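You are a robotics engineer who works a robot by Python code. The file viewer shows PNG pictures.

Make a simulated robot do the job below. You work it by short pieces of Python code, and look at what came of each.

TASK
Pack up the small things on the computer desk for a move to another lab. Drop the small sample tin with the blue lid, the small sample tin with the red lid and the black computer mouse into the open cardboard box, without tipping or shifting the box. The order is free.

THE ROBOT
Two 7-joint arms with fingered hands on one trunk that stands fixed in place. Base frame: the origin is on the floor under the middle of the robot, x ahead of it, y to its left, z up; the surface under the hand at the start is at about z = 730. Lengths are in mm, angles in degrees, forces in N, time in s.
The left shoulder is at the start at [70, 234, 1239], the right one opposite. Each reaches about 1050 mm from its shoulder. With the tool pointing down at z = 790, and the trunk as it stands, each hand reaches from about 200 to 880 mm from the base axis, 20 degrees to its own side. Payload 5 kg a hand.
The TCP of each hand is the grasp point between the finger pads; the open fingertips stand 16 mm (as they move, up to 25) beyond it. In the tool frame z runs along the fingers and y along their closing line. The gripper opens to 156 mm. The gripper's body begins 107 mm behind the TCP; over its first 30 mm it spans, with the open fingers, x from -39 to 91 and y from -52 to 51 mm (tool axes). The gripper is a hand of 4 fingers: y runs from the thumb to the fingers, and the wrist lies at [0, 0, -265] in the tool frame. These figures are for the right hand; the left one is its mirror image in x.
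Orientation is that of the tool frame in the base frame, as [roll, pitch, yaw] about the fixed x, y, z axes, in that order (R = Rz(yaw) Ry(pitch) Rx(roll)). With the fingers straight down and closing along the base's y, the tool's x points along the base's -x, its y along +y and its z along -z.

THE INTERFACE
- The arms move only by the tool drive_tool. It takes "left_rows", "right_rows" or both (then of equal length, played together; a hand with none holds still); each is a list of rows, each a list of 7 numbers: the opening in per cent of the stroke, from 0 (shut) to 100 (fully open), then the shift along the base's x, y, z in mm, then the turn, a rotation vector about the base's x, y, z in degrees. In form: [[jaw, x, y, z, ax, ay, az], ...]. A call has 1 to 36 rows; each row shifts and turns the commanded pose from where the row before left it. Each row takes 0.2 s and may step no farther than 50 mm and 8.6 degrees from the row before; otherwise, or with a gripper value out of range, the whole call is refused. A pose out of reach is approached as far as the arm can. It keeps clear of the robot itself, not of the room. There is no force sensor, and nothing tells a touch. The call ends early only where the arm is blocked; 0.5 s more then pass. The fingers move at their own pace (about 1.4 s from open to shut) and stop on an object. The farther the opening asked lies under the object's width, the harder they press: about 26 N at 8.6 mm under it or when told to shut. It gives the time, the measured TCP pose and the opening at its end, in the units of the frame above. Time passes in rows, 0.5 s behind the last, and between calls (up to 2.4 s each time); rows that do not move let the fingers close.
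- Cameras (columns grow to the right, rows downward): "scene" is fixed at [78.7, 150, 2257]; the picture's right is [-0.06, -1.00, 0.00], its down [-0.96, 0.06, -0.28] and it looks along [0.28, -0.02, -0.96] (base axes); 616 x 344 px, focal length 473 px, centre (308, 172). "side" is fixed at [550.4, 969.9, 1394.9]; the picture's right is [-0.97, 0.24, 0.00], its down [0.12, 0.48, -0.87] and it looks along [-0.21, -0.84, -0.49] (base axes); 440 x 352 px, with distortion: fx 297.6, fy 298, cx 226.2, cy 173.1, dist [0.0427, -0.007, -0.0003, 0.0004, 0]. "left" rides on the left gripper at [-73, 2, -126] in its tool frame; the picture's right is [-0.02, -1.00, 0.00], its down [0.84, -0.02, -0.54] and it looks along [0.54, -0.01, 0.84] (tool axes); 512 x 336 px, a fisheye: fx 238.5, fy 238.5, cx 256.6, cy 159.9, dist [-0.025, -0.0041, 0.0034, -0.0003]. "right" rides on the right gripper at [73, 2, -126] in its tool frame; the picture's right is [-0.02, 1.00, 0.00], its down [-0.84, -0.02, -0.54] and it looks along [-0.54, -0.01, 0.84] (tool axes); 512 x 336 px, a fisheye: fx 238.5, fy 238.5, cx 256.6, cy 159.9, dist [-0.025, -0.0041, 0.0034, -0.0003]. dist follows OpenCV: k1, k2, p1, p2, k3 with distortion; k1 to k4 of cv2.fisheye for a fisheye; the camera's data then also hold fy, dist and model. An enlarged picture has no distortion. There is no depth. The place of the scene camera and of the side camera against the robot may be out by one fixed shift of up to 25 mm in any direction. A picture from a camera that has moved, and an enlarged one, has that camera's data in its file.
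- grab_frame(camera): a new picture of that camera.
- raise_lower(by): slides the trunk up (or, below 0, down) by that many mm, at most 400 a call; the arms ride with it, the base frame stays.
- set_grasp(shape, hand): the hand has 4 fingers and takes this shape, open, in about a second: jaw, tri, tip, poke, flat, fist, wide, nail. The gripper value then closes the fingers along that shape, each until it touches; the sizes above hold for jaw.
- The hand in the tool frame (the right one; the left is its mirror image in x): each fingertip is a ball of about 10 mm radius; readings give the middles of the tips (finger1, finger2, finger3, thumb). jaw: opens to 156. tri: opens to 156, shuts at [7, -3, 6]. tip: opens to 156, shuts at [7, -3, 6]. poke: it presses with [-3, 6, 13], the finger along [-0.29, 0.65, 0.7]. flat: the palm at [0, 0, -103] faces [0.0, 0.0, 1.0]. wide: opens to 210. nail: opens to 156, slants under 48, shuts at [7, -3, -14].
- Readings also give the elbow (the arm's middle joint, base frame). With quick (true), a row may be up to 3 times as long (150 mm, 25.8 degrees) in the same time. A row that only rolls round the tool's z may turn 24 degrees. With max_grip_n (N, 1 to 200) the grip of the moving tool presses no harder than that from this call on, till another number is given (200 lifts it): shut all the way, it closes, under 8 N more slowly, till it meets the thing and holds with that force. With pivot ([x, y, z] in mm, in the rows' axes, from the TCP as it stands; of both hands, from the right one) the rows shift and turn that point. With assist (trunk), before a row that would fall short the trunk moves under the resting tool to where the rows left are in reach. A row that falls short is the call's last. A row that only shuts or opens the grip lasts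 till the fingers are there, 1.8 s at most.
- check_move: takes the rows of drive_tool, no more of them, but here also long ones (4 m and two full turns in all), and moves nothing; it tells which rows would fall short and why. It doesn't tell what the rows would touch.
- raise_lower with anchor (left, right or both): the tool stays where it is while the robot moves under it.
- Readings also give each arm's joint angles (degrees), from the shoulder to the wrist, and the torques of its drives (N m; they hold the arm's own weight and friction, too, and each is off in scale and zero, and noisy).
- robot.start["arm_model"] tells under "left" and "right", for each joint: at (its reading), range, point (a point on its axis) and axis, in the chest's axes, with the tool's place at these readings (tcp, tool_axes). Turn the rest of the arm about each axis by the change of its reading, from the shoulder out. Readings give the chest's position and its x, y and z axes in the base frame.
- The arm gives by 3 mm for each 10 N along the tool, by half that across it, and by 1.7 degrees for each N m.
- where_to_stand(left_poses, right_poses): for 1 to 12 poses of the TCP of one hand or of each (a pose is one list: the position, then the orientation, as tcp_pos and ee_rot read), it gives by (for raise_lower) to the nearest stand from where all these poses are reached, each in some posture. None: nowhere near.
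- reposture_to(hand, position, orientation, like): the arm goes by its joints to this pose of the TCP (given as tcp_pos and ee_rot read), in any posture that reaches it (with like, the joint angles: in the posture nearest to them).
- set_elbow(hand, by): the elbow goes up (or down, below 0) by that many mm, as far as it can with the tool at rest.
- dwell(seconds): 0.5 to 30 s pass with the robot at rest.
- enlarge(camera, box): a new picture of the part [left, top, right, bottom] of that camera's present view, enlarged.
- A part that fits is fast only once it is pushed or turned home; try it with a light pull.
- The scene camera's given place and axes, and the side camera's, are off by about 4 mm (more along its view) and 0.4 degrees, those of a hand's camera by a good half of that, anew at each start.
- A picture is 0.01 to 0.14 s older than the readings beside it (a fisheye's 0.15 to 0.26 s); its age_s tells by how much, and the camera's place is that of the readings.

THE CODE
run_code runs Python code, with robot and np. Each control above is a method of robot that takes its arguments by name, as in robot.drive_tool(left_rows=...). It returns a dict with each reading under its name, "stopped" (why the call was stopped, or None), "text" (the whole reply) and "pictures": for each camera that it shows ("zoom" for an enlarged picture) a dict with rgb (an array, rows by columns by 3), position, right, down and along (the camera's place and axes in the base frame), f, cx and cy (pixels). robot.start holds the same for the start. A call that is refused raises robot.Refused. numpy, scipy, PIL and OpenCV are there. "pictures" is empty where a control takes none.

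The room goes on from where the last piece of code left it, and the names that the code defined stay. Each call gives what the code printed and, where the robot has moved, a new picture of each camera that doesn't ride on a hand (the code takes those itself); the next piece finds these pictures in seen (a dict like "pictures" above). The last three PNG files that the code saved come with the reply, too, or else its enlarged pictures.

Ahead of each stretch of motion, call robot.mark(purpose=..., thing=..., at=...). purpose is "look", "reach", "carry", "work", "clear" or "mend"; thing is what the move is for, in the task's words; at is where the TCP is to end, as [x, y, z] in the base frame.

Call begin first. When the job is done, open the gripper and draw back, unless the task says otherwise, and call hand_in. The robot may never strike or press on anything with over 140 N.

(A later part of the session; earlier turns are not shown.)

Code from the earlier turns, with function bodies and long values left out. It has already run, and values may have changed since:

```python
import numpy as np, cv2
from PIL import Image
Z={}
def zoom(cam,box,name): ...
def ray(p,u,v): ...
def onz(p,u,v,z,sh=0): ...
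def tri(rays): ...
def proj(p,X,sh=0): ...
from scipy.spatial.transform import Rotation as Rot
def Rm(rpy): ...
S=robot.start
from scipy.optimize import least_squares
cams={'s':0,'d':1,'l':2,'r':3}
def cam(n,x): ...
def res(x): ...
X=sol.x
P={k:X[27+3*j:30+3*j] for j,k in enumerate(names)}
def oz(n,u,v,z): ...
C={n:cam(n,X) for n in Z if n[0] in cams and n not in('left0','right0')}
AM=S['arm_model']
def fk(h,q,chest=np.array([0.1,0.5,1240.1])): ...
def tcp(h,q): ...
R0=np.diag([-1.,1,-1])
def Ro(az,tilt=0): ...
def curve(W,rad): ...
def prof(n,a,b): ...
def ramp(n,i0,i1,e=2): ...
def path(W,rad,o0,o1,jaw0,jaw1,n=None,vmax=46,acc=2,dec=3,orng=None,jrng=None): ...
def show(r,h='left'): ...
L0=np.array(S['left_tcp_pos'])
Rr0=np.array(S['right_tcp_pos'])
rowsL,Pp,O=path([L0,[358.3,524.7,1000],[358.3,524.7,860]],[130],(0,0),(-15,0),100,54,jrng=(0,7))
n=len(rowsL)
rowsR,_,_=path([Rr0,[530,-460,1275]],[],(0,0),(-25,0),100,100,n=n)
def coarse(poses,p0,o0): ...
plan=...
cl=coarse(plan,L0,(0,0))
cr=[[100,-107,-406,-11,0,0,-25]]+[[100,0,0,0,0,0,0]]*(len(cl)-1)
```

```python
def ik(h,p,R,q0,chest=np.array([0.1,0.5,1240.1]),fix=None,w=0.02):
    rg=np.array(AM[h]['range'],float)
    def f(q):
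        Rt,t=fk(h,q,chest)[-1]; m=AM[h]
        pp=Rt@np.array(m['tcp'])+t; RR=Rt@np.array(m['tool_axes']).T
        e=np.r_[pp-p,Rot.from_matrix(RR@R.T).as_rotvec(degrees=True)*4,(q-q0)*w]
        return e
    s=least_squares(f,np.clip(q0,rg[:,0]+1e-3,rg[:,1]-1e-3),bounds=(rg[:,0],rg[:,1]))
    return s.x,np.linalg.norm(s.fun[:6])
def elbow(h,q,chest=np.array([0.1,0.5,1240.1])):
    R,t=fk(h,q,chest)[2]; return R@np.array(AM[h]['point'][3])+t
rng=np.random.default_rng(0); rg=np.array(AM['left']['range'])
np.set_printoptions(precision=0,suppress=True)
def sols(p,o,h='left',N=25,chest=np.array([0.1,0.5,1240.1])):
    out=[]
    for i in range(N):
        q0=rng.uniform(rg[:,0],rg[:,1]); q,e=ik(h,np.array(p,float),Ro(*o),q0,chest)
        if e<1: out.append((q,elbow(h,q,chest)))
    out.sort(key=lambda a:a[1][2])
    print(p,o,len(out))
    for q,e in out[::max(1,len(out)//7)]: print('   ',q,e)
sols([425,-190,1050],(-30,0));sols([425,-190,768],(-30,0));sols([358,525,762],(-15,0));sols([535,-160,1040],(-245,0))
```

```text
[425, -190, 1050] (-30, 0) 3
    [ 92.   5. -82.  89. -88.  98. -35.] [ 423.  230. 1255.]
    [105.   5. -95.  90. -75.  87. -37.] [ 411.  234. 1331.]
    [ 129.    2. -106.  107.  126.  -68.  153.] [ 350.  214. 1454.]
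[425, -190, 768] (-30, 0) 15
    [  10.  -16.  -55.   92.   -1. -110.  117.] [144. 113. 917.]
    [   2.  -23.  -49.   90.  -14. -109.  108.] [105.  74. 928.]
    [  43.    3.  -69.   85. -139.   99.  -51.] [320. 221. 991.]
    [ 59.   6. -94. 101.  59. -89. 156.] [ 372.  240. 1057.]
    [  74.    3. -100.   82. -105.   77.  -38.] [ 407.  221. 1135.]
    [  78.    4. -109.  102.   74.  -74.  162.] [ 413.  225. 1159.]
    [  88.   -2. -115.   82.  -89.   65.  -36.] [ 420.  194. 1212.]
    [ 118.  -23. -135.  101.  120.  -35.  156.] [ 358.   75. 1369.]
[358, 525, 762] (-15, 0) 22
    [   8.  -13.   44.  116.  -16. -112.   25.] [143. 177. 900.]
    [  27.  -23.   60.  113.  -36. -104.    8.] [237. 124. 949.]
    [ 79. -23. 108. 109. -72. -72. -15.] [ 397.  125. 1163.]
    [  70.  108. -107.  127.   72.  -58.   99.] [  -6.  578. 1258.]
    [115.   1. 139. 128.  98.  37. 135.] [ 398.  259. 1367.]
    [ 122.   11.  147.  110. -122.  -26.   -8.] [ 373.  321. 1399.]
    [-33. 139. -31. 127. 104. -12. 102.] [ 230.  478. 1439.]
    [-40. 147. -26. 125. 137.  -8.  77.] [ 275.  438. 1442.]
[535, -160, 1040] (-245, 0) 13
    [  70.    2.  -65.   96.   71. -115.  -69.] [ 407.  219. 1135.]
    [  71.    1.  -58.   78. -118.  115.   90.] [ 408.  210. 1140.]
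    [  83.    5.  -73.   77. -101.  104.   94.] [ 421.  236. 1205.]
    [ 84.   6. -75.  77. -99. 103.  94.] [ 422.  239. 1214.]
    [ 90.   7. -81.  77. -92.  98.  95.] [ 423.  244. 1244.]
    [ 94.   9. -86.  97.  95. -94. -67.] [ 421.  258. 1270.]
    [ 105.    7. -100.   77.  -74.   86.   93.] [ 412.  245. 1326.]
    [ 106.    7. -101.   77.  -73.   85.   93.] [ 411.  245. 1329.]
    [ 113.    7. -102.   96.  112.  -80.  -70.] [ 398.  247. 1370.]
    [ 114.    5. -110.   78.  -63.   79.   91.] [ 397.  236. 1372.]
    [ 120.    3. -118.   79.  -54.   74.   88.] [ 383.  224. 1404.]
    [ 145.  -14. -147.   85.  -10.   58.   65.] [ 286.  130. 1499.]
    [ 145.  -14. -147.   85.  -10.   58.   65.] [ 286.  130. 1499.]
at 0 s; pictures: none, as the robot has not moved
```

```python
def selfmotion(p,o,q0,h='left',chest=np.array([0.1,0.5,1240.1]),step=10):
    m=AM[h]; p=np.array(p,float);R=Ro(*o)
    def f6(q):
        Rt,t=fk(h,q,chest)[-1]
        return np.r_[Rt@np.array(m['tcp'])+t-p,Rot.from_matrix(Rt@np.array(m['tool_axes']).T@R.T).as_rotvec(degrees=True)*4]
    def J(q): 
        f=f6(q); return np.stack([(f6(q+np.eye(7)[i]*1e-3)-f)/1e-3 for i in range(7)],1)
    def corr(q):
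        for _ in range(30):
            f=f6(q)
            if np.linalg.norm(f)<.05: break
            d=-np.linalg.pinv(J(q))@f; q=q+d*min(1,10/np.linalg.norm(d))
        return q
    q=corr(np.array(q0,float)); out=[q]; rg=np.array(m['range'])
    for sg in (1,-1):
        qq=q.copy(); prev=None; L=[]
        for k in range(60):
            nv=np.linalg.svd(J(qq))[2][-1]
            nv=nv*sg if prev is None else nv*np.sign(nv@prev); prev=nv
            qq=corr(qq+nv*step)
            L.append(qq)
            if ((qq<rg[:,0]-3)|(qq>rg[:,1]+3)).any(): break
        out=out+L if sg==1 else L[::-1]+out
    print(p,o)
    for qq in out[::2]: print('   ',qq,elbow(h,qq,chest),'' if ((qq>rg[:,0])&(qq<rg[:,1])).all() else 'OUT')
q=np.array(S['left_joint angles'])
selfmotion(L0,(0,0),q)
for z in (1150,1050,950,860,762):
    q,e=ik('left',np.array([358,525,z]),Ro(-15),q); print(z,q,e,elbow('left',q))
selfmotion([358,525,762],(-15,0),q)
selfmotion([380,380,1040],(-15,0),[20,90,-30,110,-60,90,-90])
selfmotion([410,100,1050],(-25,0),[60,50,-70,110,-70,90,-70])
```

```text
[ 470.  513. 1261.] (0, 0)
    [   7.  155.  -27.   93.  -25.   82. -113.] [  61.  395. 1554.] OUT
    [  11.  145.  -20.   92.  -37.   87. -105.] [  49.  447. 1521.] 
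    [ 13. 133. -13.  90. -48.  94. -99.] [  48.  494. 1478.] 
    [ 14. 122.  -4.  89. -58. 101. -93.] [  57.  532. 1429.] 
    [ 12. 112.   7.  88. -68. 109. -89.] [  74.  558. 1379.] 
    [  5. 104.  20.  88. -75. 115. -87.] [  92.  571. 1341.] 
    [ -6. 100.  35.  88. -79. 119. -86.] [ 105.  576. 1318.] OUT
1150 [  43.  134.  -42.  113.  -58.   87. -113.] 0.01185332228105731 [ -66.  504. 1423.]
1050 [  41.  131.  -52.  118.  -64.   75. -112.] 0.002428984815226164 [ -55.  516. 1412.]
950 [  37.  125.  -60.  118.  -71.   63. -109.] 0.001958469840950543 [ -26.  537. 1394.]
860 [  32.  118.  -65.  115.  -79.   55. -105.] 0.0017861540806148343 [   9.  559. 1363.]
762 [  28.  107.  -69.  108.  -86.   48. -101.] 0.0020962026941632682 [  47.  579. 1309.]
[358. 525. 762.] (-15, 0)
    [ -37.  144.  -41.  122.   19.    9. -177.] [ 254.  460. 1440.] OUT
    [ -36.  141.  -42.  119.    4.   10. -164.] [ 243.  471. 1437.] 
    [ -34.  139.  -42.  117.  -10.   12. -151.] [ 230.  482. 1433.] 
    [ -32.  135.  -41.  114.  -25.   15. -138.] [ 214.  496. 1428.] 
    [ -28.  131.  -40.  112.  -39.   18. -126.] [ 194.  512. 1419.] 
    [ -23.  126.  -40.  110.  -53.   24. -116.] [ 166.  530. 1406.] 
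    [ -14.  120.  -42.  109.  -66.   30. -108.] [ 131.  550. 1384.] 
    [  -2.  113.  -48.  109.  -76.   38. -104.] [  95.  566. 1357.] 
    [  13.  109.  -58.  108.  -82.   43. -102.] [  67.  575. 1331.] 
    [  28.  107.  -69.  108.  -86.   48. -101.] [  47.  579. 1309.] 
    [  43.  106.  -81.  108.  -90.   51. -101.] [  31.  581. 1290.] 
    [  58.  105.  -93.  108.  -93.   55. -101.] [  16.  581. 1271.] 
    [  73.  106. -106.  108.  -96.   58. -102.] [   3.  580. 1251.] 
    [  88.  108. -117.  108.  -99.   62. -102.] [ -12.  577. 1228.] 
    [ 103.  112. -128.  109. -104.   67. -104.] [ -28.  570. 1196.] 
    [ 117.  118. -137.  109. -109.   74. -106.] [ -46.  556. 1153.] 
    [ 130.  126. -141.  109. -117.   82. -110.] [ -61.  529. 1098.] 
    [ 140.  137. -142.  110. -126.   91. -115.] [ -65.  490. 1039.] 
    [ 148.  147. -141.  111. -136.   99. -122.] [-57. 442. 985.] OUT
[ 380.  380. 1040.] (-15, 0)
    [  14.  150.  -31.  132.  -42.   54. -105.] [  24.  424. 1534.] OUT
    [ 20. 139. -31. 130. -53.  61. -97.] [  10.  475. 1491.] 
    [ 27. 128. -33. 129. -63.  70. -90.] [   1.  520. 1435.] 
    [ 38. 119. -38. 129. -70.  79. -86.] [  -1.  552. 1375.] 
    [ 51. 112. -47. 129. -76.  86. -83.] [   1.  569. 1326.] 
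    [ 65. 108. -58. 128. -80.  91. -82.] [   5.  577. 1290.] 
    [ 79. 106. -71. 128. -82.  95. -81.] [   9.  581. 1262.] 
    [ 94. 105. -84. 128. -85.  98. -81.] [  13.  582. 1240.] 
    [109. 105. -97. 128. -87. 102. -81.] [  17.  582. 1218.] 
    [ 123.  105. -110.  128.  -89.  105.  -81.] [  23.  581. 1196.] 
    [ 138.  108. -123.  128.  -92.  109.  -81.] [  30.  577. 1169.] 
    [ 152.  111. -134.  128.  -96.  114.  -81.] [  41.  570. 1135.] 
    [ 165.  118. -144.  128. -101.  121.  -82.] [  58.  553. 1090.] OUT
[ 410.  100. 1050.] (-25, 0)
    [ 160.   32. -152.  127.  -45.   58.  -66.] [ 199.  409. 1518.] OUT
    [ 152.   40. -143.  126.  -55.   65.  -59.] [ 224.  447. 1476.] 
    [ 142.   47. -133.  125.  -62.   72.  -54.] [ 246.  475. 1429.] 
    [ 130.   52. -121.  125.  -69.   79.  -51.] [ 263.  492. 1383.] 
    [ 118.   55. -108.  125.  -74.   85.  -48.] [ 277.  502. 1339.] 
    [105.  56. -95. 124. -79.  92. -47.] [ 288.  506. 1297.] 
    [ 92.  55. -82. 124. -83.  98. -45.] [ 297.  504. 1254.] 
    [ 80.  53. -69. 124. -88. 104. -45.] [ 303.  497. 1210.] 
    [ 68.  49. -56. 124. -93. 111. -45.] [ 308.  482. 1162.] 
    [  57.   43.  -45.  124. -100.  120.  -46.] [ 310.  458. 1110.] OUT
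at 0 s; pictures: none, as the robot has not moved
```

```python
def chk(plan,lab=''):
    cl=coarse(plan,L0,(0,0)); cr=[[100,-107,-406,-11,0,0,-25]]+[[100,0,0,0,0,0,0]]*(len(cl)-1)
    t=robot.check_move(left_rows=cl,right_rows=cr)['text']; print(lab,t.split('\n')[0])
g=[([358,525,1000],(-15,0)),([358,525,762],(-15,0))]
chk(g+[([358,525,850],(-15,0)),([400,400,1000],(-15,0)),([420,200,1050],(-20,0)),([425,0,1050],(-25,0)),([425,-190,1050],(-30,0)),([425,-190,768],(-30,0))],'A')
chk(g+[([358,525,850],(-15,0)),([480,400,950],(-15,0)),([540,200,1050],(-20,0)),([540,0,1050],(-25,0)),([540,-160,1050],(-30,0)),([540,-160,768],(-30,0))],'B')
chk(g+[([358,525,830],(-15,0)),([400,300,860],(-15,0)),([420,150,1000],(-20,0)),([425,60,1050],(-25,0)),([425,-190,1050],(-30,0)),([425,-190,768],(-30,0))],'C')
g2=[([358,525,1000],(-60,0)),([358,525,762],(-70,0))]
chk(g2+[([358,525,850],(-70,0)),([400,400,1000],(-90,0)),([450,200,1050],(-110,0)),([500,0,1050],(-130,0)),([590,-170,1050],(-150,0)),([590,-170,768],(-150,0))],'D')
print(robot.where_to_stand(left_poses=[[358,525,762,180,0,165],[425,-190,1050,180,0,150],[425,-190,768,180,0,150],[457,60,760,180,0,-90]])['text'])
```

```text
A every row is in reach
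B every row is in reach
C every row is in reach
D left hand would fall short: row 7, 8 (row 7: joint 7 at its end (1 is at the shoulder); short by 36.0 mm and 4.0 degrees; another posture of the arm reaches the last pose; with assist the robot looks for a place from which the rows are in reach)
by: 0.0
at 0 s; pictures: scene, side
```

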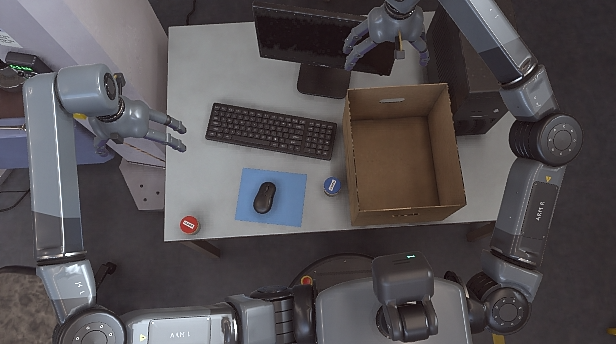

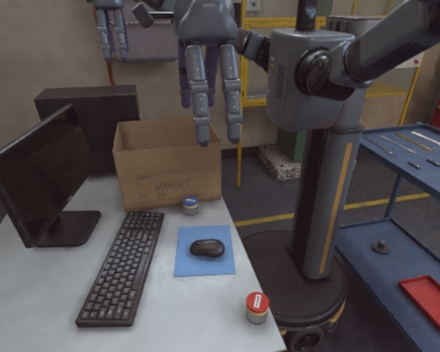

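```python
np.set_printoptions(precision=1,suppress=True)
cur=np.array([358.3,524.7,850.]); 
rowsL,Pp,O=path([L0,[358.3,524.7,1000],cur],[130],(0,0),(0,0),100,54,jrng=(0,7))
n=len(rowsL)
rowsR,_,_=path([Rr0,[530,-460,1275]],[],(0,0),(0,0),100,100,n=n)
t=robot.check_move(left_rows=rowsL,right_rows=rowsR)['text'];print(t.split('\n')[0])
if t.startswith('every'):
    robot.mark(purpose='reach',thing='small sample tin with the red lid',at=[358,525,766])
    r=robot.drive_tool(left_rows=rowsL,right_rows=rowsR); show(r); show(r,'right')
    def hand(name):
        p=robot.grab_frame(camera='left')['pictures']['left']; Z[name]=p
        Image.fromarray(p['rgb']).resize((1024,672),Image.LANCZOS).save(name+'.png'); return p
    p=hand('lh1'); uv=proj(p,P['red']); print(uv)
    zoom('left',[int(uv[0]-70),max(0,int(uv[1]-60)),int(uv[0]+70),int(uv[1]+80)],'lr1')
    print(proj(cam('lr1',X),P['red']),proj(Z['lr1'],P['red']))
```

```text
n 12 max step 45.3 max turn 0.0
n 12 max step 44.2 max turn 0.0
every row is in reach
stopped None t 2.9
  tcp_pos [358.0, 526.0, 849.1]
  ee_rot [-180.0, 0.0, 179.9]
  grip_width 84.4
  fingertips [[-21.9, 51.5, 5.8], [21.5, 52.0, 5.6], [22.0, -51.7, 5.8], [-21.9, -52.5, 6.0]]
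  joint angles [35.7, 115.6, -68.2, 114.3, -81.0, 55.5, -89.6]
  joint torques [5.28, 18.02, 10.4, -2.37, 0.98, -0.01, -0.13]
  elbow [8.6, 563.7, 1348.7]
  chest [0.2, 0.9, 1241.2]
stopped None t 2.9
  tcp_pos [529.7, -462.7, 1277.0]
  ee_rot [179.9, 0.1, 179.9]
  grip_width 156.1
  fingertips [[21.8, 86.6, 6.3], [-21.7, 86.3, 5.6], [-22.6, -87.5, 5.6], [22.4, -87.1, 5.4]]
  joint angles [147.9, 70.6, -122.3, 81.5, -75.8, 115.3, 98.8]
  joint torques [16.47, -16.45, 12.18, -3.47, 0.86, 0.15, -0.07]
  elbow [161.7, -555.1, 1354.1]
  chest [0.2, 0.9, 1241.2]
[256.4 109.5]
lr1 {'position': array([431.1, 526.4, 975.9]), 'right': array([ 0., -1.,  0.]), 'down': array([-0.8, -0. ,  0.5]), 'along': array([-0.5, -0. , -0.8]), 'f': 774.7, 'cx': 258.3, 'cy': 409.5, 'age_s': 0.248, 'rgb': (512, 512, 3)}
[259.9 245.7] [257.7 243. ]
at 3 s; pictures: scene, side, lh1.png, lr1.png
```

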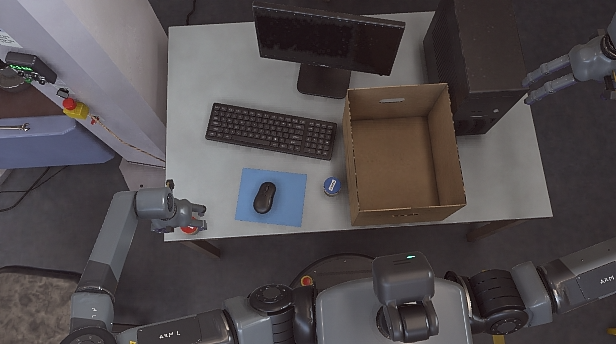

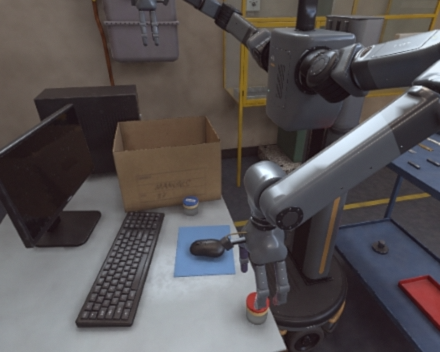

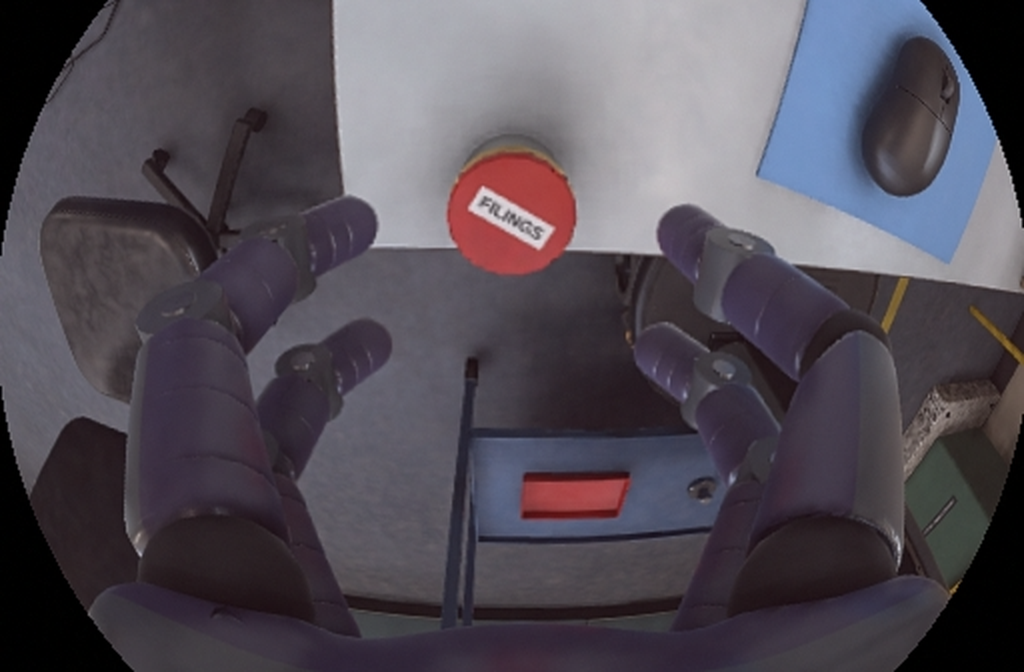

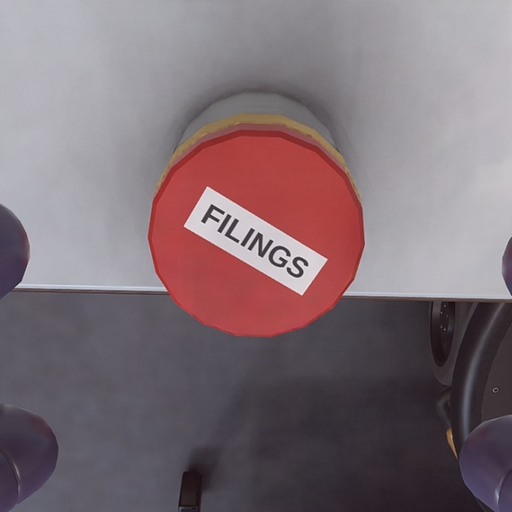

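```python
def toolpt(p,u,v,xt,r):
    R=Rm(r['left_ee_rot']);t=np.array(r['left_tcp_pos']);o,d=ray(p,u,v);o=R.T@(o-t);d=R.T@d
    return o+d*(xt-o[0])/d[0]
print('knuckles',toolpt('lh1',183/2,297/2,-33,r),toolpt('lh1',268/2,231/2,-32,r),toolpt('lh1',138/2,320/2,-30,r),toolpt('lh1',128/2,500/2,-25,r))
print(onz('lr1',256,240.5,785))
tgt=np.array([358.6,524.6,765.])
rows,_,_=path([cur,tgt],[],(0,0),(0,0),54,54,n=4,acc=1,dec=2); cur=tgt
rows+=[[54,0,0,0,0,0,0],[0,0,0,0,0,0,0]]
r=robot.drive_tool(left_rows=rows,max_grip_n=22); show(r)
p=hand('lh2')
zoom('side',[215,240,315,335],'dg1')
```

```text
knuckles [-33.   64.9 -59.5] [-32.   61.2 -25.1] [-30.   76.9 -63.7] [ -25.    53.7 -101.7]
[358.9 525.2 785. ]
n 4 max step 34.0 max turn 0.0
stopped None t 6.5
  tcp_pos [358.5, 523.9, 763.2]
  ee_rot [-180.0, 0.0, 179.9]
  grip_width 34.8
  fingertips [[-22.1, 30.1, 6.6], [22.0, 27.2, 7.2], [21.7, -25.0, 6.9], [-22.4, -28.3, 7.0]]
  joint angles [30.8, 106.6, -71.4, 108.5, -87.2, 48.5, -86.3]
  joint torques [5.97, 18.98, 9.98, -1.93, 0.97, 0.11, -0.19]
  elbow [42.1, 578.9, 1305.0]
  chest [0.5, 0.7, 1241.2]
dg1 {'position': array([ 550.4,  969.9, 1394.9]), 'right': array([-1. ,  0.2,  0. ]), 'down': array([ 0.1,  0.5, -0.9]), 'along': array([-0.2, -0.8, -0.5]), 'f': 1117.0, 'cx': 75.2, 'cy': -249.4, 'age_s': 0.04, 'rgb': (351, 440, 3)}
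at 6 s; pictures: scene, side, lh2.png, dg1.png
```

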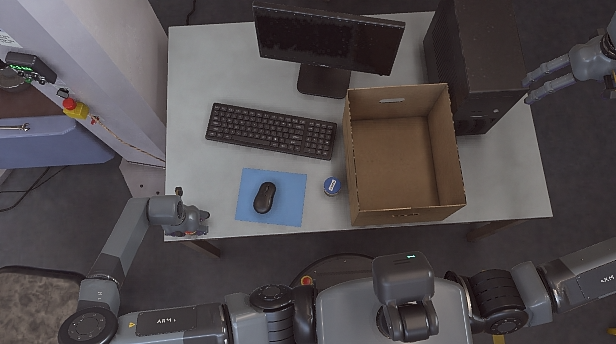

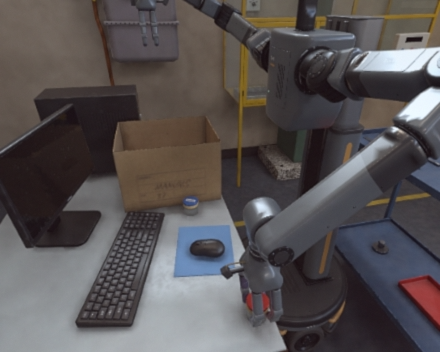

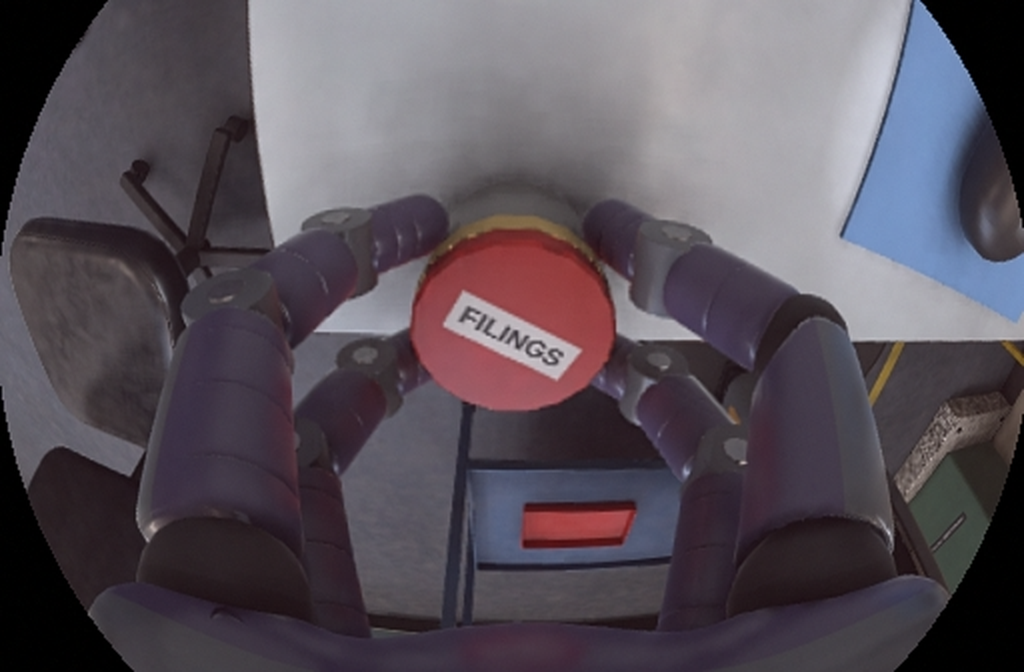

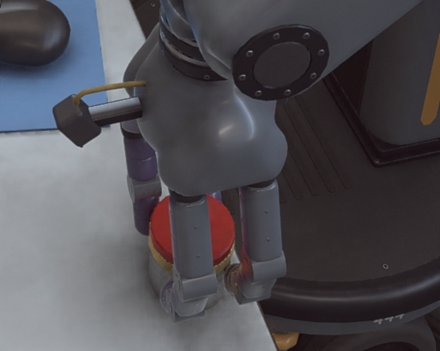

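```python
tgt=np.array([422,-135,930.])
W=[cur,[358.6,524.6,850],[415,230,1068],[422,-135,1068],tgt]
rows,Pp,O=path(W,[(60,90),(150,120),(95,95)],(0,0),(0,0),0,0,vmax=44)
print(Pp)
t=robot.check_move(left_rows=rows)['text'];print(t.split('\n')[0])
```

```text
n 24 max step 42.0 max turn 0.0
[[ 358.6  524.6  765. ]
 [ 358.6  524.6  779. ]
 [ 358.9  523.1  806.9]
 [ 361.7  508.2  845.8]
 [ 366.7  482.1  878.3]
 [ 372.8  450.3  905. ]
 [ 379.2  416.9  929.7]
 [ 385.6  383.5  954.4]
 [ 392.   350.2  979.1]
 [ 398.1  316.  1002.7]
 [ 403.7  279.9 1023.5]
 [ 408.5  242.1 1041.2]
 [ 412.5  202.6 1054.8]
 [ 415.4  161.7 1063.9]
 [ 417.1  119.9 1067.8]
 [ 417.9   77.9 1068. ]
 [ 418.7   35.9 1068. ]
 [ 419.5   -6.1 1068. ]
 [ 420.3  -48.1 1067.8]
 [ 421.1  -89.  1059.2]
 [ 421.7 -120.6 1032.5]
 [ 422.  -133.8  993. ]
 [ 422.  -135.   961.5]
 [ 422.  -135.   940.5]
 [ 422.  -135.   930. ]]
every row is in reach
at 6 s; pictures: scene, side
```

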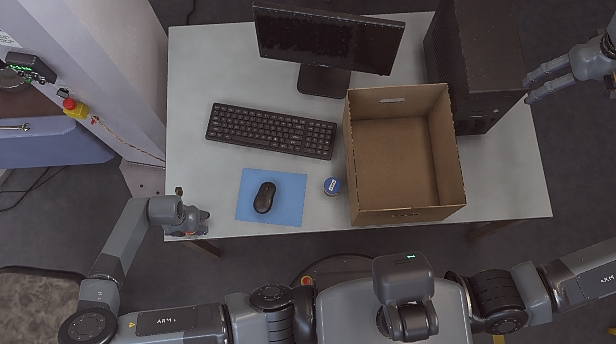

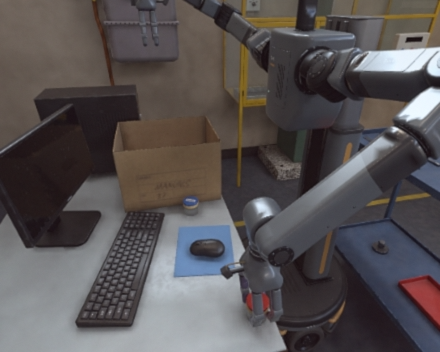

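```python
robot.mark(purpose='carry',thing='small sample tin with the red lid',at=[422,-135,771])
r=robot.drive_tool(left_rows=rows); show(r); print(r['text'][:300]); cur=tgt
p=hand('lh3')
zoom('scene',[320,70,500,240],'s3')
```

```text
stopped None t 11.8
  tcp_pos [423.2, -134.3, 930.0]
  ee_rot [-180.0, 0.0, 179.9]
  grip_width 33.1
  fingertips [[-22.0, 26.3, 6.7], [22.4, 23.5, 5.1], [22.8, -22.1, 5.1], [-23.3, -25.8, 4.8]]
  joint angles [81.7, 14.6, -87.9, 99.1, -97.9, 91.3, -5.7]
  joint torques [21.46, -0.9, 14.4, 1.14, 1.23, 0.02, -0.19]
  elbow [413.8, 289.4, 1190.3]
  chest [0.6, -0.1, 1237.3]
t: 11.8
left_tcp_pos: [423.2, -134.3, 930.0]
left_ee_rot: [-180.0, 0.0, 179.9]
left_grip_width: 33.1
left_shape: jaw
left_fingertips: [[-22.0, 26.3, 6.7], [22.4, 23.5, 5.1], [22.8, -22.1, 5.1], [-23.3, -25.8, 4.8]]
left_joint angles: [81.7, 14.6, -87.9, 99.1, -97.9, 91.3, -5.7]
left_joint torques: [
s3 {'position': array([  78.7,  150. , 2257. ]), 'right': array([-0.1, -1. ,  0. ]), 'down': array([-1. ,  0.1, -0.3]), 'along': array([ 0.3, -0. , -1. ]), 'f': 956.3, 'cx': 101.6, 'cy': 206.4, 'age_s': 0.049, 'rgb': (344, 616, 3)}
at 12 s; pictures: scene, side, lh3.png, s3.png
```

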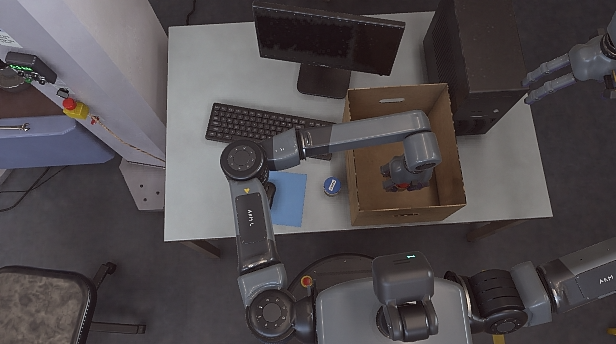

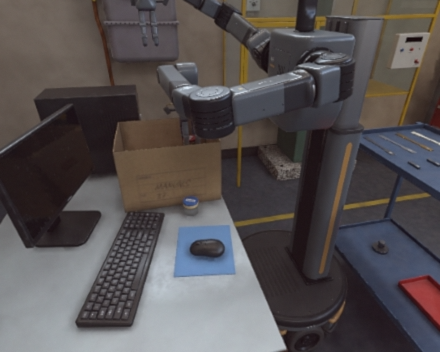

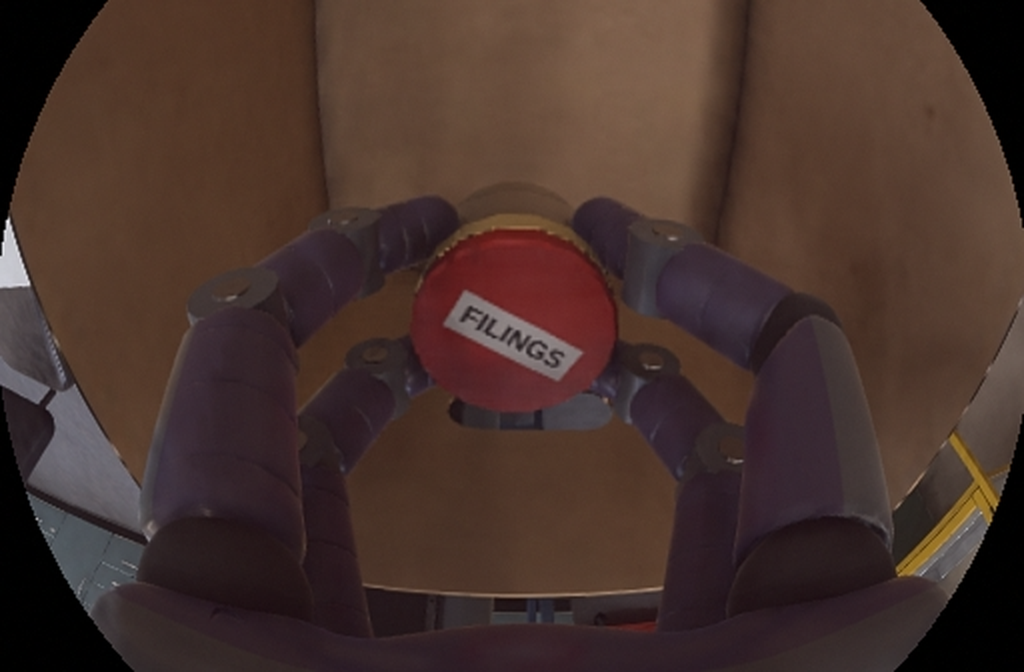

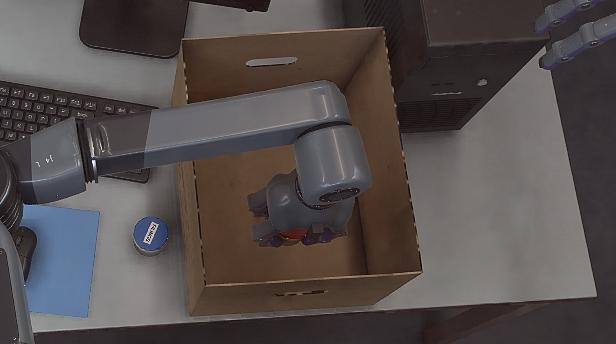

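```python
for z in (732,736,742): print(z,onz('lh3',325/2,170/2,z),onz('lh3',735/2,150/2,z),onz('lh3',316/2,30/2,z),onz('lh3',748/2,30/2,z))
def minnorm(q,poses,chest):
    for p,o in poses: q,e=ik('left',np.array(p,float),Ro(*o),q,chest)
    return q,e
def rimclear(q,chest):
    Ts=fk('left',q,chest); R,t=Ts[4]  # forearm (after joint 5)
    w=np.array([469.9,513.2,286.8]); e=np.array([56.9,531.3,189.0]); ax=-np.array(AM['left']['axis'][4]); lat=np.array(AM['left']['axis'][5]); up=np.cross(ax,lat)
    pts=[w+lat*(l-(0 if s>-60 else (-s-60)*0.03))+ax*s+up*u for s in np.linspace(-300,35,40) for l in (40,70,103) for u in (-42,42)]
    pts+=[w+lat*l+51*(ax*np.cos(a)+up*np.sin(a)) for l in(-45,0,40) for a in np.linspace(0,6.28,20)]
    Q=np.array(pts)@R.T+t
    rim=[]
    for a,b in (((328,4),(698,4)),((698,4),(698,-294)),((698,-294),(328,-294)),((328,-294),(328,4))):
        for s in np.linspace(0,1,60):
            for z in (983,960,930): rim.append([a[0]+(b[0]-a[0])*s,a[1]+(b[1]-a[1])*s,z])
    D=np.linalg.norm(Q[:,None]-np.array(rim)[None],axis=2); return D.min()
ch=np.array(r['chest position'])
q,e=minnorm(np.array(r['left_joint angles']),[([422,-135,z],(0,0)) for z in np.linspace(930,770,6)],ch)
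print(q,e,elbow('left',q,ch),rimclear(q,ch))
```

```text
732 [412.2   2.9 732. ] [ 437.5 -294.8  732. ] [516.5   2.4 732. ] [ 529.4 -293.6  732. ]
736 [413.2   1.3 736. ] [ 438.2 -292.8  736. ] [516.3   0.8 736. ] [ 529.  -291.6  736. ]
742 [414.7  -1.2 742. ] [ 439.3 -289.8  742. ] [515.9  -1.7 742. ] [ 528.4 -288.6  742. ]
[  71.8   12.8  -97.8   91.9 -108.5   79.2   -7.9] 0.0003536163774500404 [ 401.4  279.3 1123.9] 32.559888497183366
at 12 s; pictures: none, as the robot has not moved
```

```python
tgt=np.array([422,-135,770.])
rows,_,_=path([cur,tgt],[],(0,0),(0,0),0,0,n=7,acc=1,dec=4); cur=tgt
r=robot.drive_tool(left_rows=rows); show(r)
p=hand('lh4')
if r['stopped'] is None and abs(r['left_tcp_pos'][2]-770)<5:
    robot.mark(purpose='clear',thing='small sample tin with the red lid',at=[422,-135,770])
    r=robot.drive_tool(left_rows=[[58,0,0,0,0,0,0]]); show(r)
    p=hand('lh5')
zoom('scene',[320,70,500,240],'s3')
```

```text
n 7 max step 35.6 max turn 0.0
stopped None t 13.7
  tcp_pos [423.5, -135.0, 769.6]
  ee_rot [-180.0, -0.1, 179.9]
  grip_width 33.1
  fingertips [[-22.0, 26.3, 6.7], [22.4, 23.5, 5.1], [22.8, -22.1, 5.1], [-23.3, -25.8, 4.8]]
  joint angles [71.8, 12.8, -97.8, 91.7, -108.4, 79.1, -8.1]
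  joint torques [21.81, -2.53, 13.72, 3.58, 1.26, 0.08, -0.1]
  elbow [399.0, 282.8, 1123.9]
  chest [0.6, -0.3, 1237.3]
stopped None t 15.0
  tcp_pos [423.7, -135.2, 769.6]
  ee_rot [-180.0, 0.0, 179.9]
  grip_width 89.4
  fingertips [[-21.9, 54.4, 5.9], [22.6, 54.0, 6.1], [21.6, -54.4, 5.9], [-21.4, -55.4, 6.1]]
  joint angles [71.8, 12.8, -97.8, 91.7, -108.4, 79.1, -8.1]
  joint torques [20.96, -2.48, 13.03, 3.13, 1.2, 0.06, -0.16]
  elbow [399.0, 282.8, 1123.9]
  chest [0.5, -0.2, 1237.3]
s3 {'position': array([  78.7,  150. , 2257. ]), 'right': array([-0.1, -1. ,  0. ]), 'down': array([-1. ,  0.1, -0.3]), 'along': array([ 0.3, -0. , -1. ]), 'f': 956.3, 'cx': 101.6, 'cy': 206.4, 'age_s': 0.053, 'rgb': (344, 616, 3)}
at 15 s; pictures: scene, side, lh4.png, lh5.png, s3.png
```

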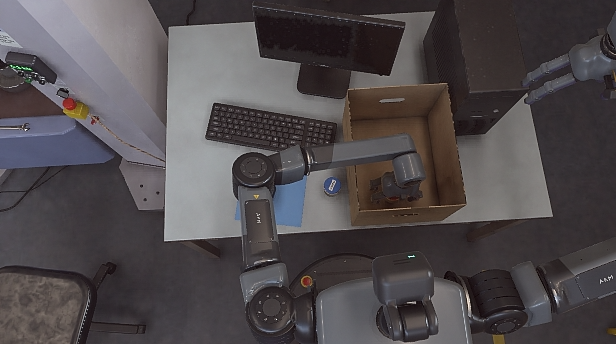

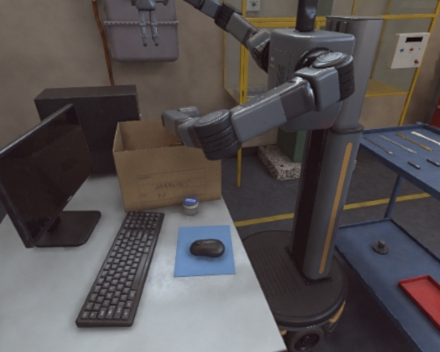

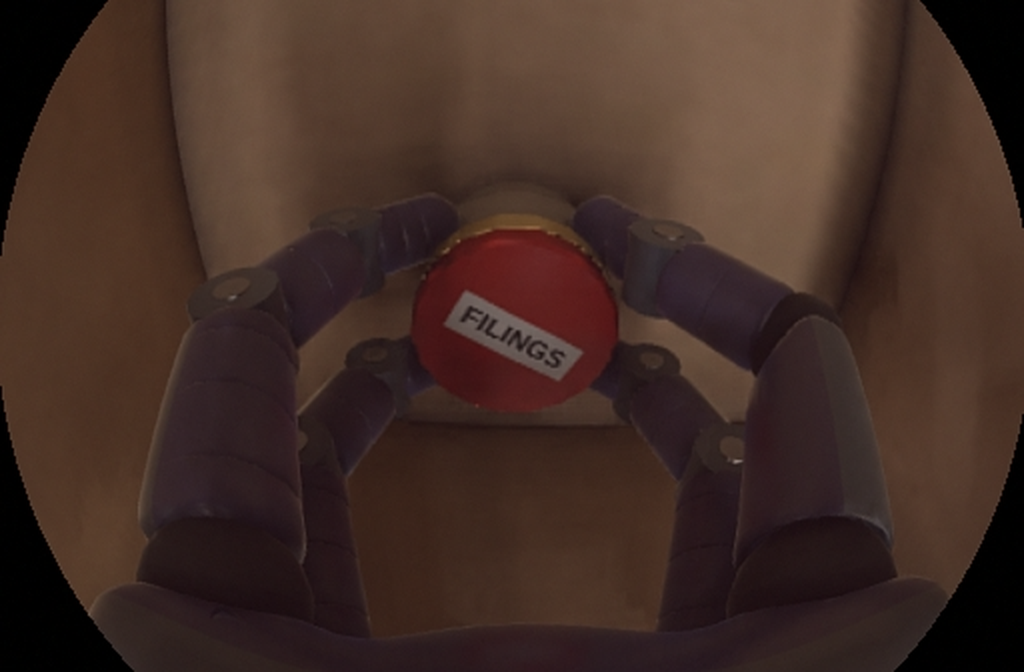

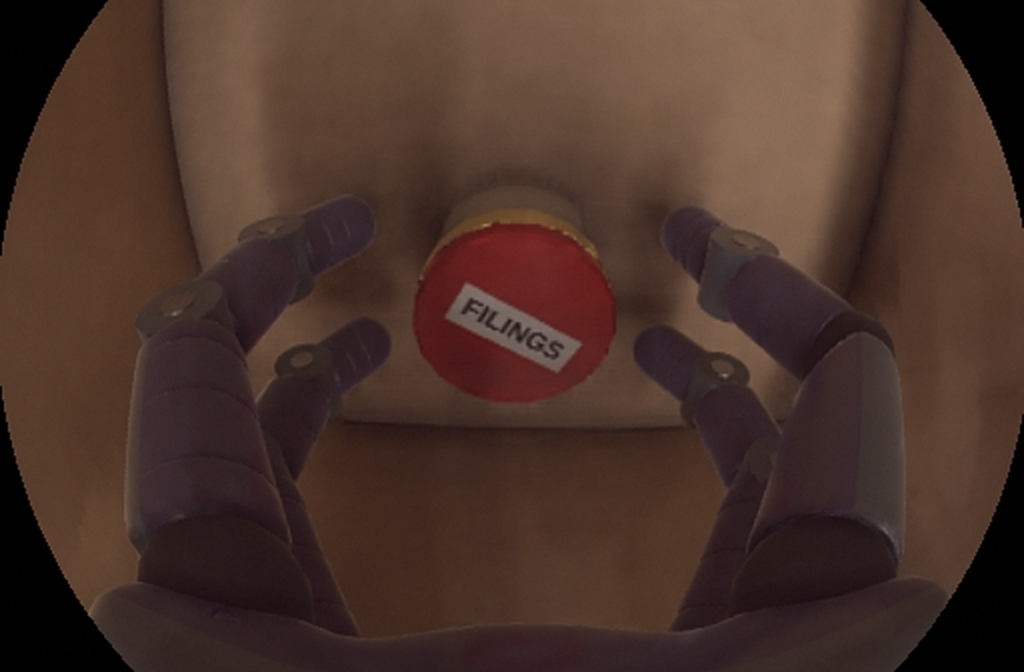

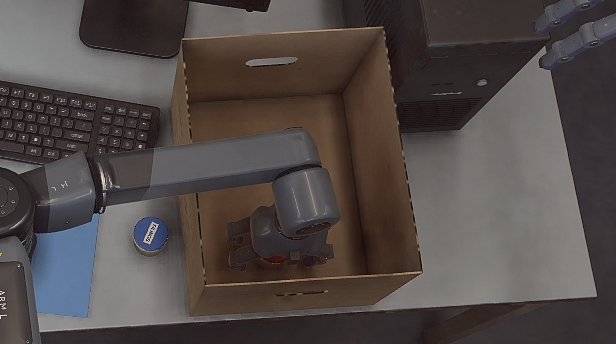

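```python
ch=np.array(r['chest position']); q0=np.array(r['left_joint angles'])
MC=np.array([438.5,281.5])
tgt=np.array([*MC,825.])
W=[cur,[422,-135,1048],[*MC,1048],tgt]
rows,Pp,O=path(W,[(85,85),(170,150)],(0,0),(-15.5,0),58,60,vmax=46,orng=(7,-2),jrng=(8,9))
for a in rows: a[0]=58.
print(Pp)
print(robot.check_move(left_rows=rows)['text'].split('\n')[0])
q1,e=minnorm(q0,list(zip(Pp,O))+[([*MC,752],(-15.5,0))],ch); print(q1,elbow('left',q1,ch))
for pl,az in (((580,-140),-15.5),((580,-165),-15.5),((570,-185),-15.5),((560,-185),-15.5)):
    _,P2,O2=path([[*MC,752],[*MC,1055],[*pl,1055],[*pl,755]],[(200,170),(90,90)],(-15.5,0),(az,0),0,0)
    q2,e=minnorm(q1,list(zip(P2,O2)),ch); print(pl,q2,e,elbow('left',q2,ch),rimclear(q2,ch))
```

```text
n 21 max step 44.6 max turn 1.55
[[ 422.  -135.   770. ]
 [ 422.  -135.   784.9]
 [ 422.  -135.   814.6]
 [ 422.  -135.   859.3]
 [ 422.  -135.   903.9]
 [ 422.  -135.   948.5]
 [ 422.1 -131.7  992.9]
 [ 423.  -109.5 1030.6]
 [ 424.6  -68.5 1046.8]
 [ 426.4  -24.  1048. ]
 [ 428.2   20.6 1048. ]
 [ 429.9   65.2 1048. ]
 [ 431.7  109.8 1048. ]
 [ 433.5  154.3 1045.3]
 [ 435.2  197.5 1034.7]
 [ 436.7  236.2 1012.9]
 [ 437.8  264.1  978.5]
 [ 438.4  278.3  936.4]
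 [ 438.5  281.5  891.9]
 [ 438.5  281.5  858.5]
 [ 438.5  281.5  836.2]
 [ 438.5  281.5  825. ]]
every row is in reach
[  62.7   76.2  -90.9  114.3 -108.1   68.   -63.9] [ 172.8  566.7 1184.1]
n 24 max step 43.9 max turn 0.0
(580, -140) [  71.1    5.1  -93.2   62.6 -104.7   77.2  -45.9] 0.00020562561195533455 [ 403.7  232.2 1121.5] 17.342707968744065
n 24 max step 45.0 max turn 0.0
(580, -165) [  71.2    1.   -93.6   58.3 -104.2   77.   -46. ] 0.0002396182958028188 [ 402.9  206.6 1122.2] 20.000132990266238
n 24 max step 45.8 max turn 0.0
(570, -185) [  71.3   -1.7  -94.2   56.8 -104.    77.   -44.7] 0.00025518333348971075 [ 401.4  190.3 1122.7] 28.278550176747395
n 24 max step 45.7 max turn 0.0
(560, -185) [  71.3   -0.9  -94.5   59.1 -104.2   77.   -43.1] 0.00023675931447185455 [ 401.8  195.  1122.4] 29.579710843698127
at 15 s; pictures: scene, side
```

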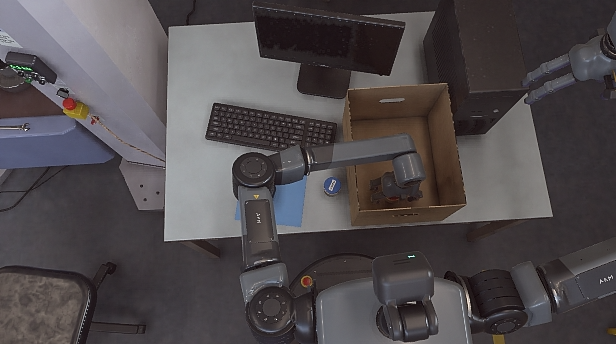

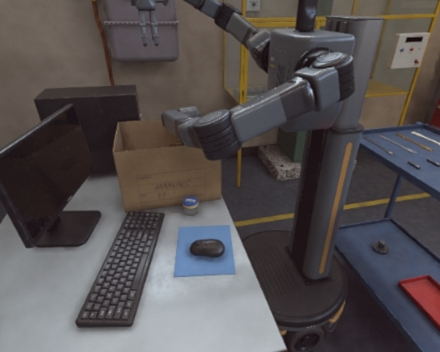

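```python
robot.mark(purpose='reach',thing='black computer mouse',at=[438,281,753])
r=robot.drive_tool(left_rows=rows); show(r); cur=tgt
p=hand('lh6'); uv=proj(p,[*MC,750]); print(uv)
zoom('left',[int(uv[0]-85),max(0,int(uv[1]-80)),int(uv[0]+85),int(uv[1]+90)],'lm2')
zoom('side',[165,210,255,282],'dm2')
```

```text
stopped None t 19.7
  tcp_pos [439.5, 279.2, 823.2]
  ee_rot [180.0, 0.0, 164.7]
  grip_width 89.4
  fingertips [[-21.9, 54.4, 5.9], [21.7, 55.4, 6.3], [22.7, -55.1, 5.7], [-21.4, -55.4, 6.1]]
  joint angles [64.4, 80.1, -84.2, 119.6, -103.7, 75.3, -64.4]
  joint torques [13.23, 6.84, 11.85, 2.23, 1.21, -0.02, -0.21]
  elbow [157.6, 575.1, 1202.8]
  chest [-0.2, 0.1, 1238.9]
[254.3 107.6]
lm2 {'position': array([509.6, 261.6, 949. ]), 'right': array([-0.2, -1. , -0. ]), 'down': array([-0.8,  0.2,  0.5]), 'along': array([-0.5,  0.1, -0.8]), 'f': 600.5, 'cx': 264.5, 'cy': 406.9, 'age_s': 0.241, 'rgb': (512, 512, 3)}
dm2 {'position': array([ 550.4,  969.9, 1394.9]), 'right': array([-1. ,  0.2,  0. ]), 'down': array([ 0.1,  0.5, -0.9]), 'along': array([-0.2, -0.8, -0.5]), 'f': 1457.9, 'cx': 298.9, 'cy': -179.8, 'age_s': 0.03, 'rgb': (351, 440, 3)}
at 20 s; pictures: scene, side, lh6.png, lm2.png, dm2.png
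```

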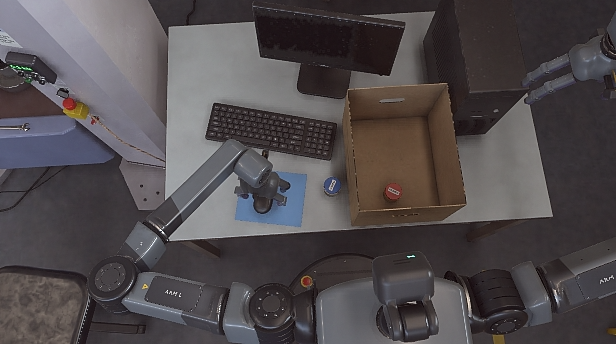

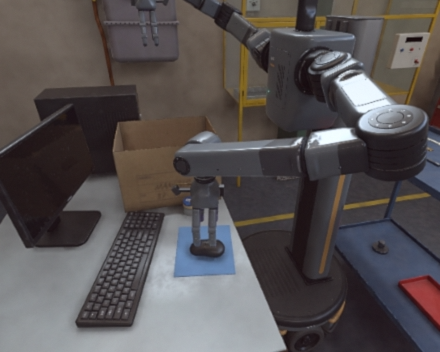

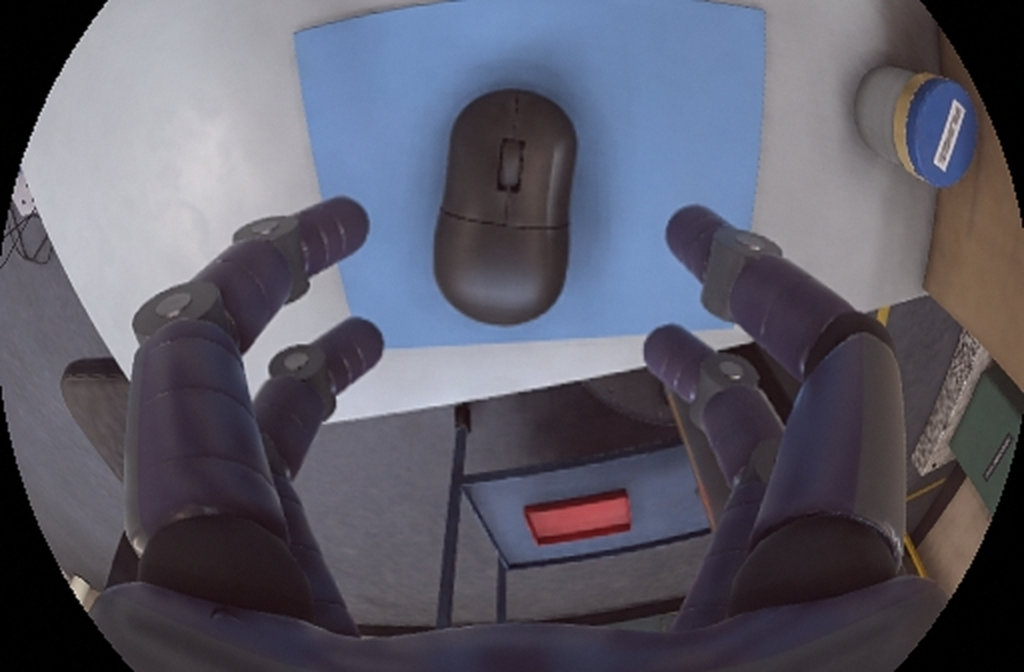

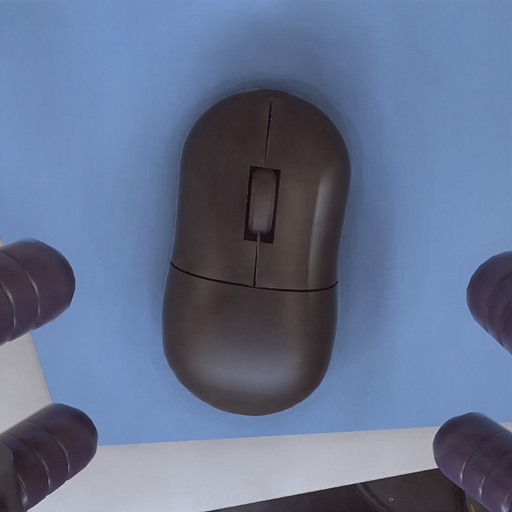

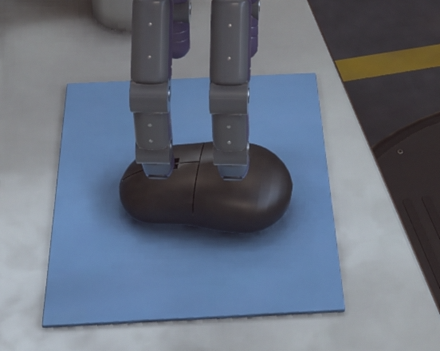

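```python
pc=cam('lm2',X)
for nm,uv in dict(front=(271,89),rear=(248,416),fl=(181,165),fr=(351,175),sl=(171,263),sr=(338,283),rl=(163,325),rr=(337,325)).items():
    print(nm,onz(pc,*uv,747),onz(pc,*uv,752))
print(tri([ray(pc,256,287),ray(C['smouse'],285,174),ray(C['dmouse'],223,142)]))
print('pad',onz(cam('lh6',X),294/2,34/2,733),onz(cam('lh6',X),765/2,11/2,733))
print('blue',tri([ray(cam('lh6',X),950/2,136/2),ray(C['sblue'],286,174)]), 'boxcorner',onz(cam('lh6',X),923/2,292/2,730))
```

```text
front [492.2 264.7 747. ] [492.6 264.6 752. ]
rear [381.2 301.2 747. ] [384.4 300.2 752. ]
fl [478.4 297.3 747. ] [479.1 296.4 752. ]
fr [462.4 245.7 747. ] [463.6 246.1 752. ]
sl [448.8 310.7 747. ] [450.3 309.5 752. ]
sr [427.8 256.1 747. ] [429.8 256.3 752. ]
rl [427.3 321.1 747. ] [429.4 319.6 752. ]
rr [412.  259.4 747. ] [414.4 259.4 752. ]
(array([441.7, 281. , 768.5]), [np.float64(1.0472296407247377), np.float64(1.0256813723713343), np.float64(0.4744170344854329)])
pad [550.4 355.7 733. ] [512.8 140.8 733. ]
blue (array([457.7,  59.8, 782.8]), [np.float64(0.19195752781096503), np.float64(0.19195752781092354)]) boxcorner [325.2   3.8 730. ]
at 20 s; pictures: none, as the robot has not moved
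```

```python
tgt=np.array([436.5,283.,754.5])
rows,_,_=path([cur,tgt],[],(-15.5,0),(-17,0),58,58,n=4,acc=1,dec=2); cur=tgt
rows+=[[58,0,0,0,0,0,0],[0,0,0,0,0,0,0]]
r=robot.drive_tool(left_rows=rows,max_grip_n=16); show(r)
p=hand('lh7')
zoom('side',[165,210,255,282],'dm3')
```

```text
n 4 max step 28.2 max turn 0.5
stopped None t 22.8
  tcp_pos [437.5, 282.8, 753.9]
  ee_rot [179.9, -0.2, 162.9]
  grip_width 51.8
  fingertips [[-21.3, 35.0, 5.7], [22.2, 41.3, 6.5], [21.6, -36.7, 6.0], [-22.7, -34.0, 6.3]]
  joint angles [61.2, 76.2, -89.6, 114.2, -108.4, 68.2, -65.6]
  joint torques [13.22, 6.16, 11.37, 2.68, 1.16, -0.03, -0.17]
  elbow [171.8, 564.0, 1186.9]
  chest [0.1, 0.3, 1240.4]
dm3 {'position': array([ 550.4,  969.9, 1394.9]), 'right': array([-1. ,  0.2,  0. ]), 'down': array([ 0.1,  0.5, -0.9]), 'along': array([-0.2, -0.8, -0.5]), 'f': 1457.9, 'cx': 298.9, 'cy': -179.8, 'age_s': 0.051, 'rgb': (351, 440, 3)}
at 23 s; pictures: scene, side, lh7.png, dm3.png
```

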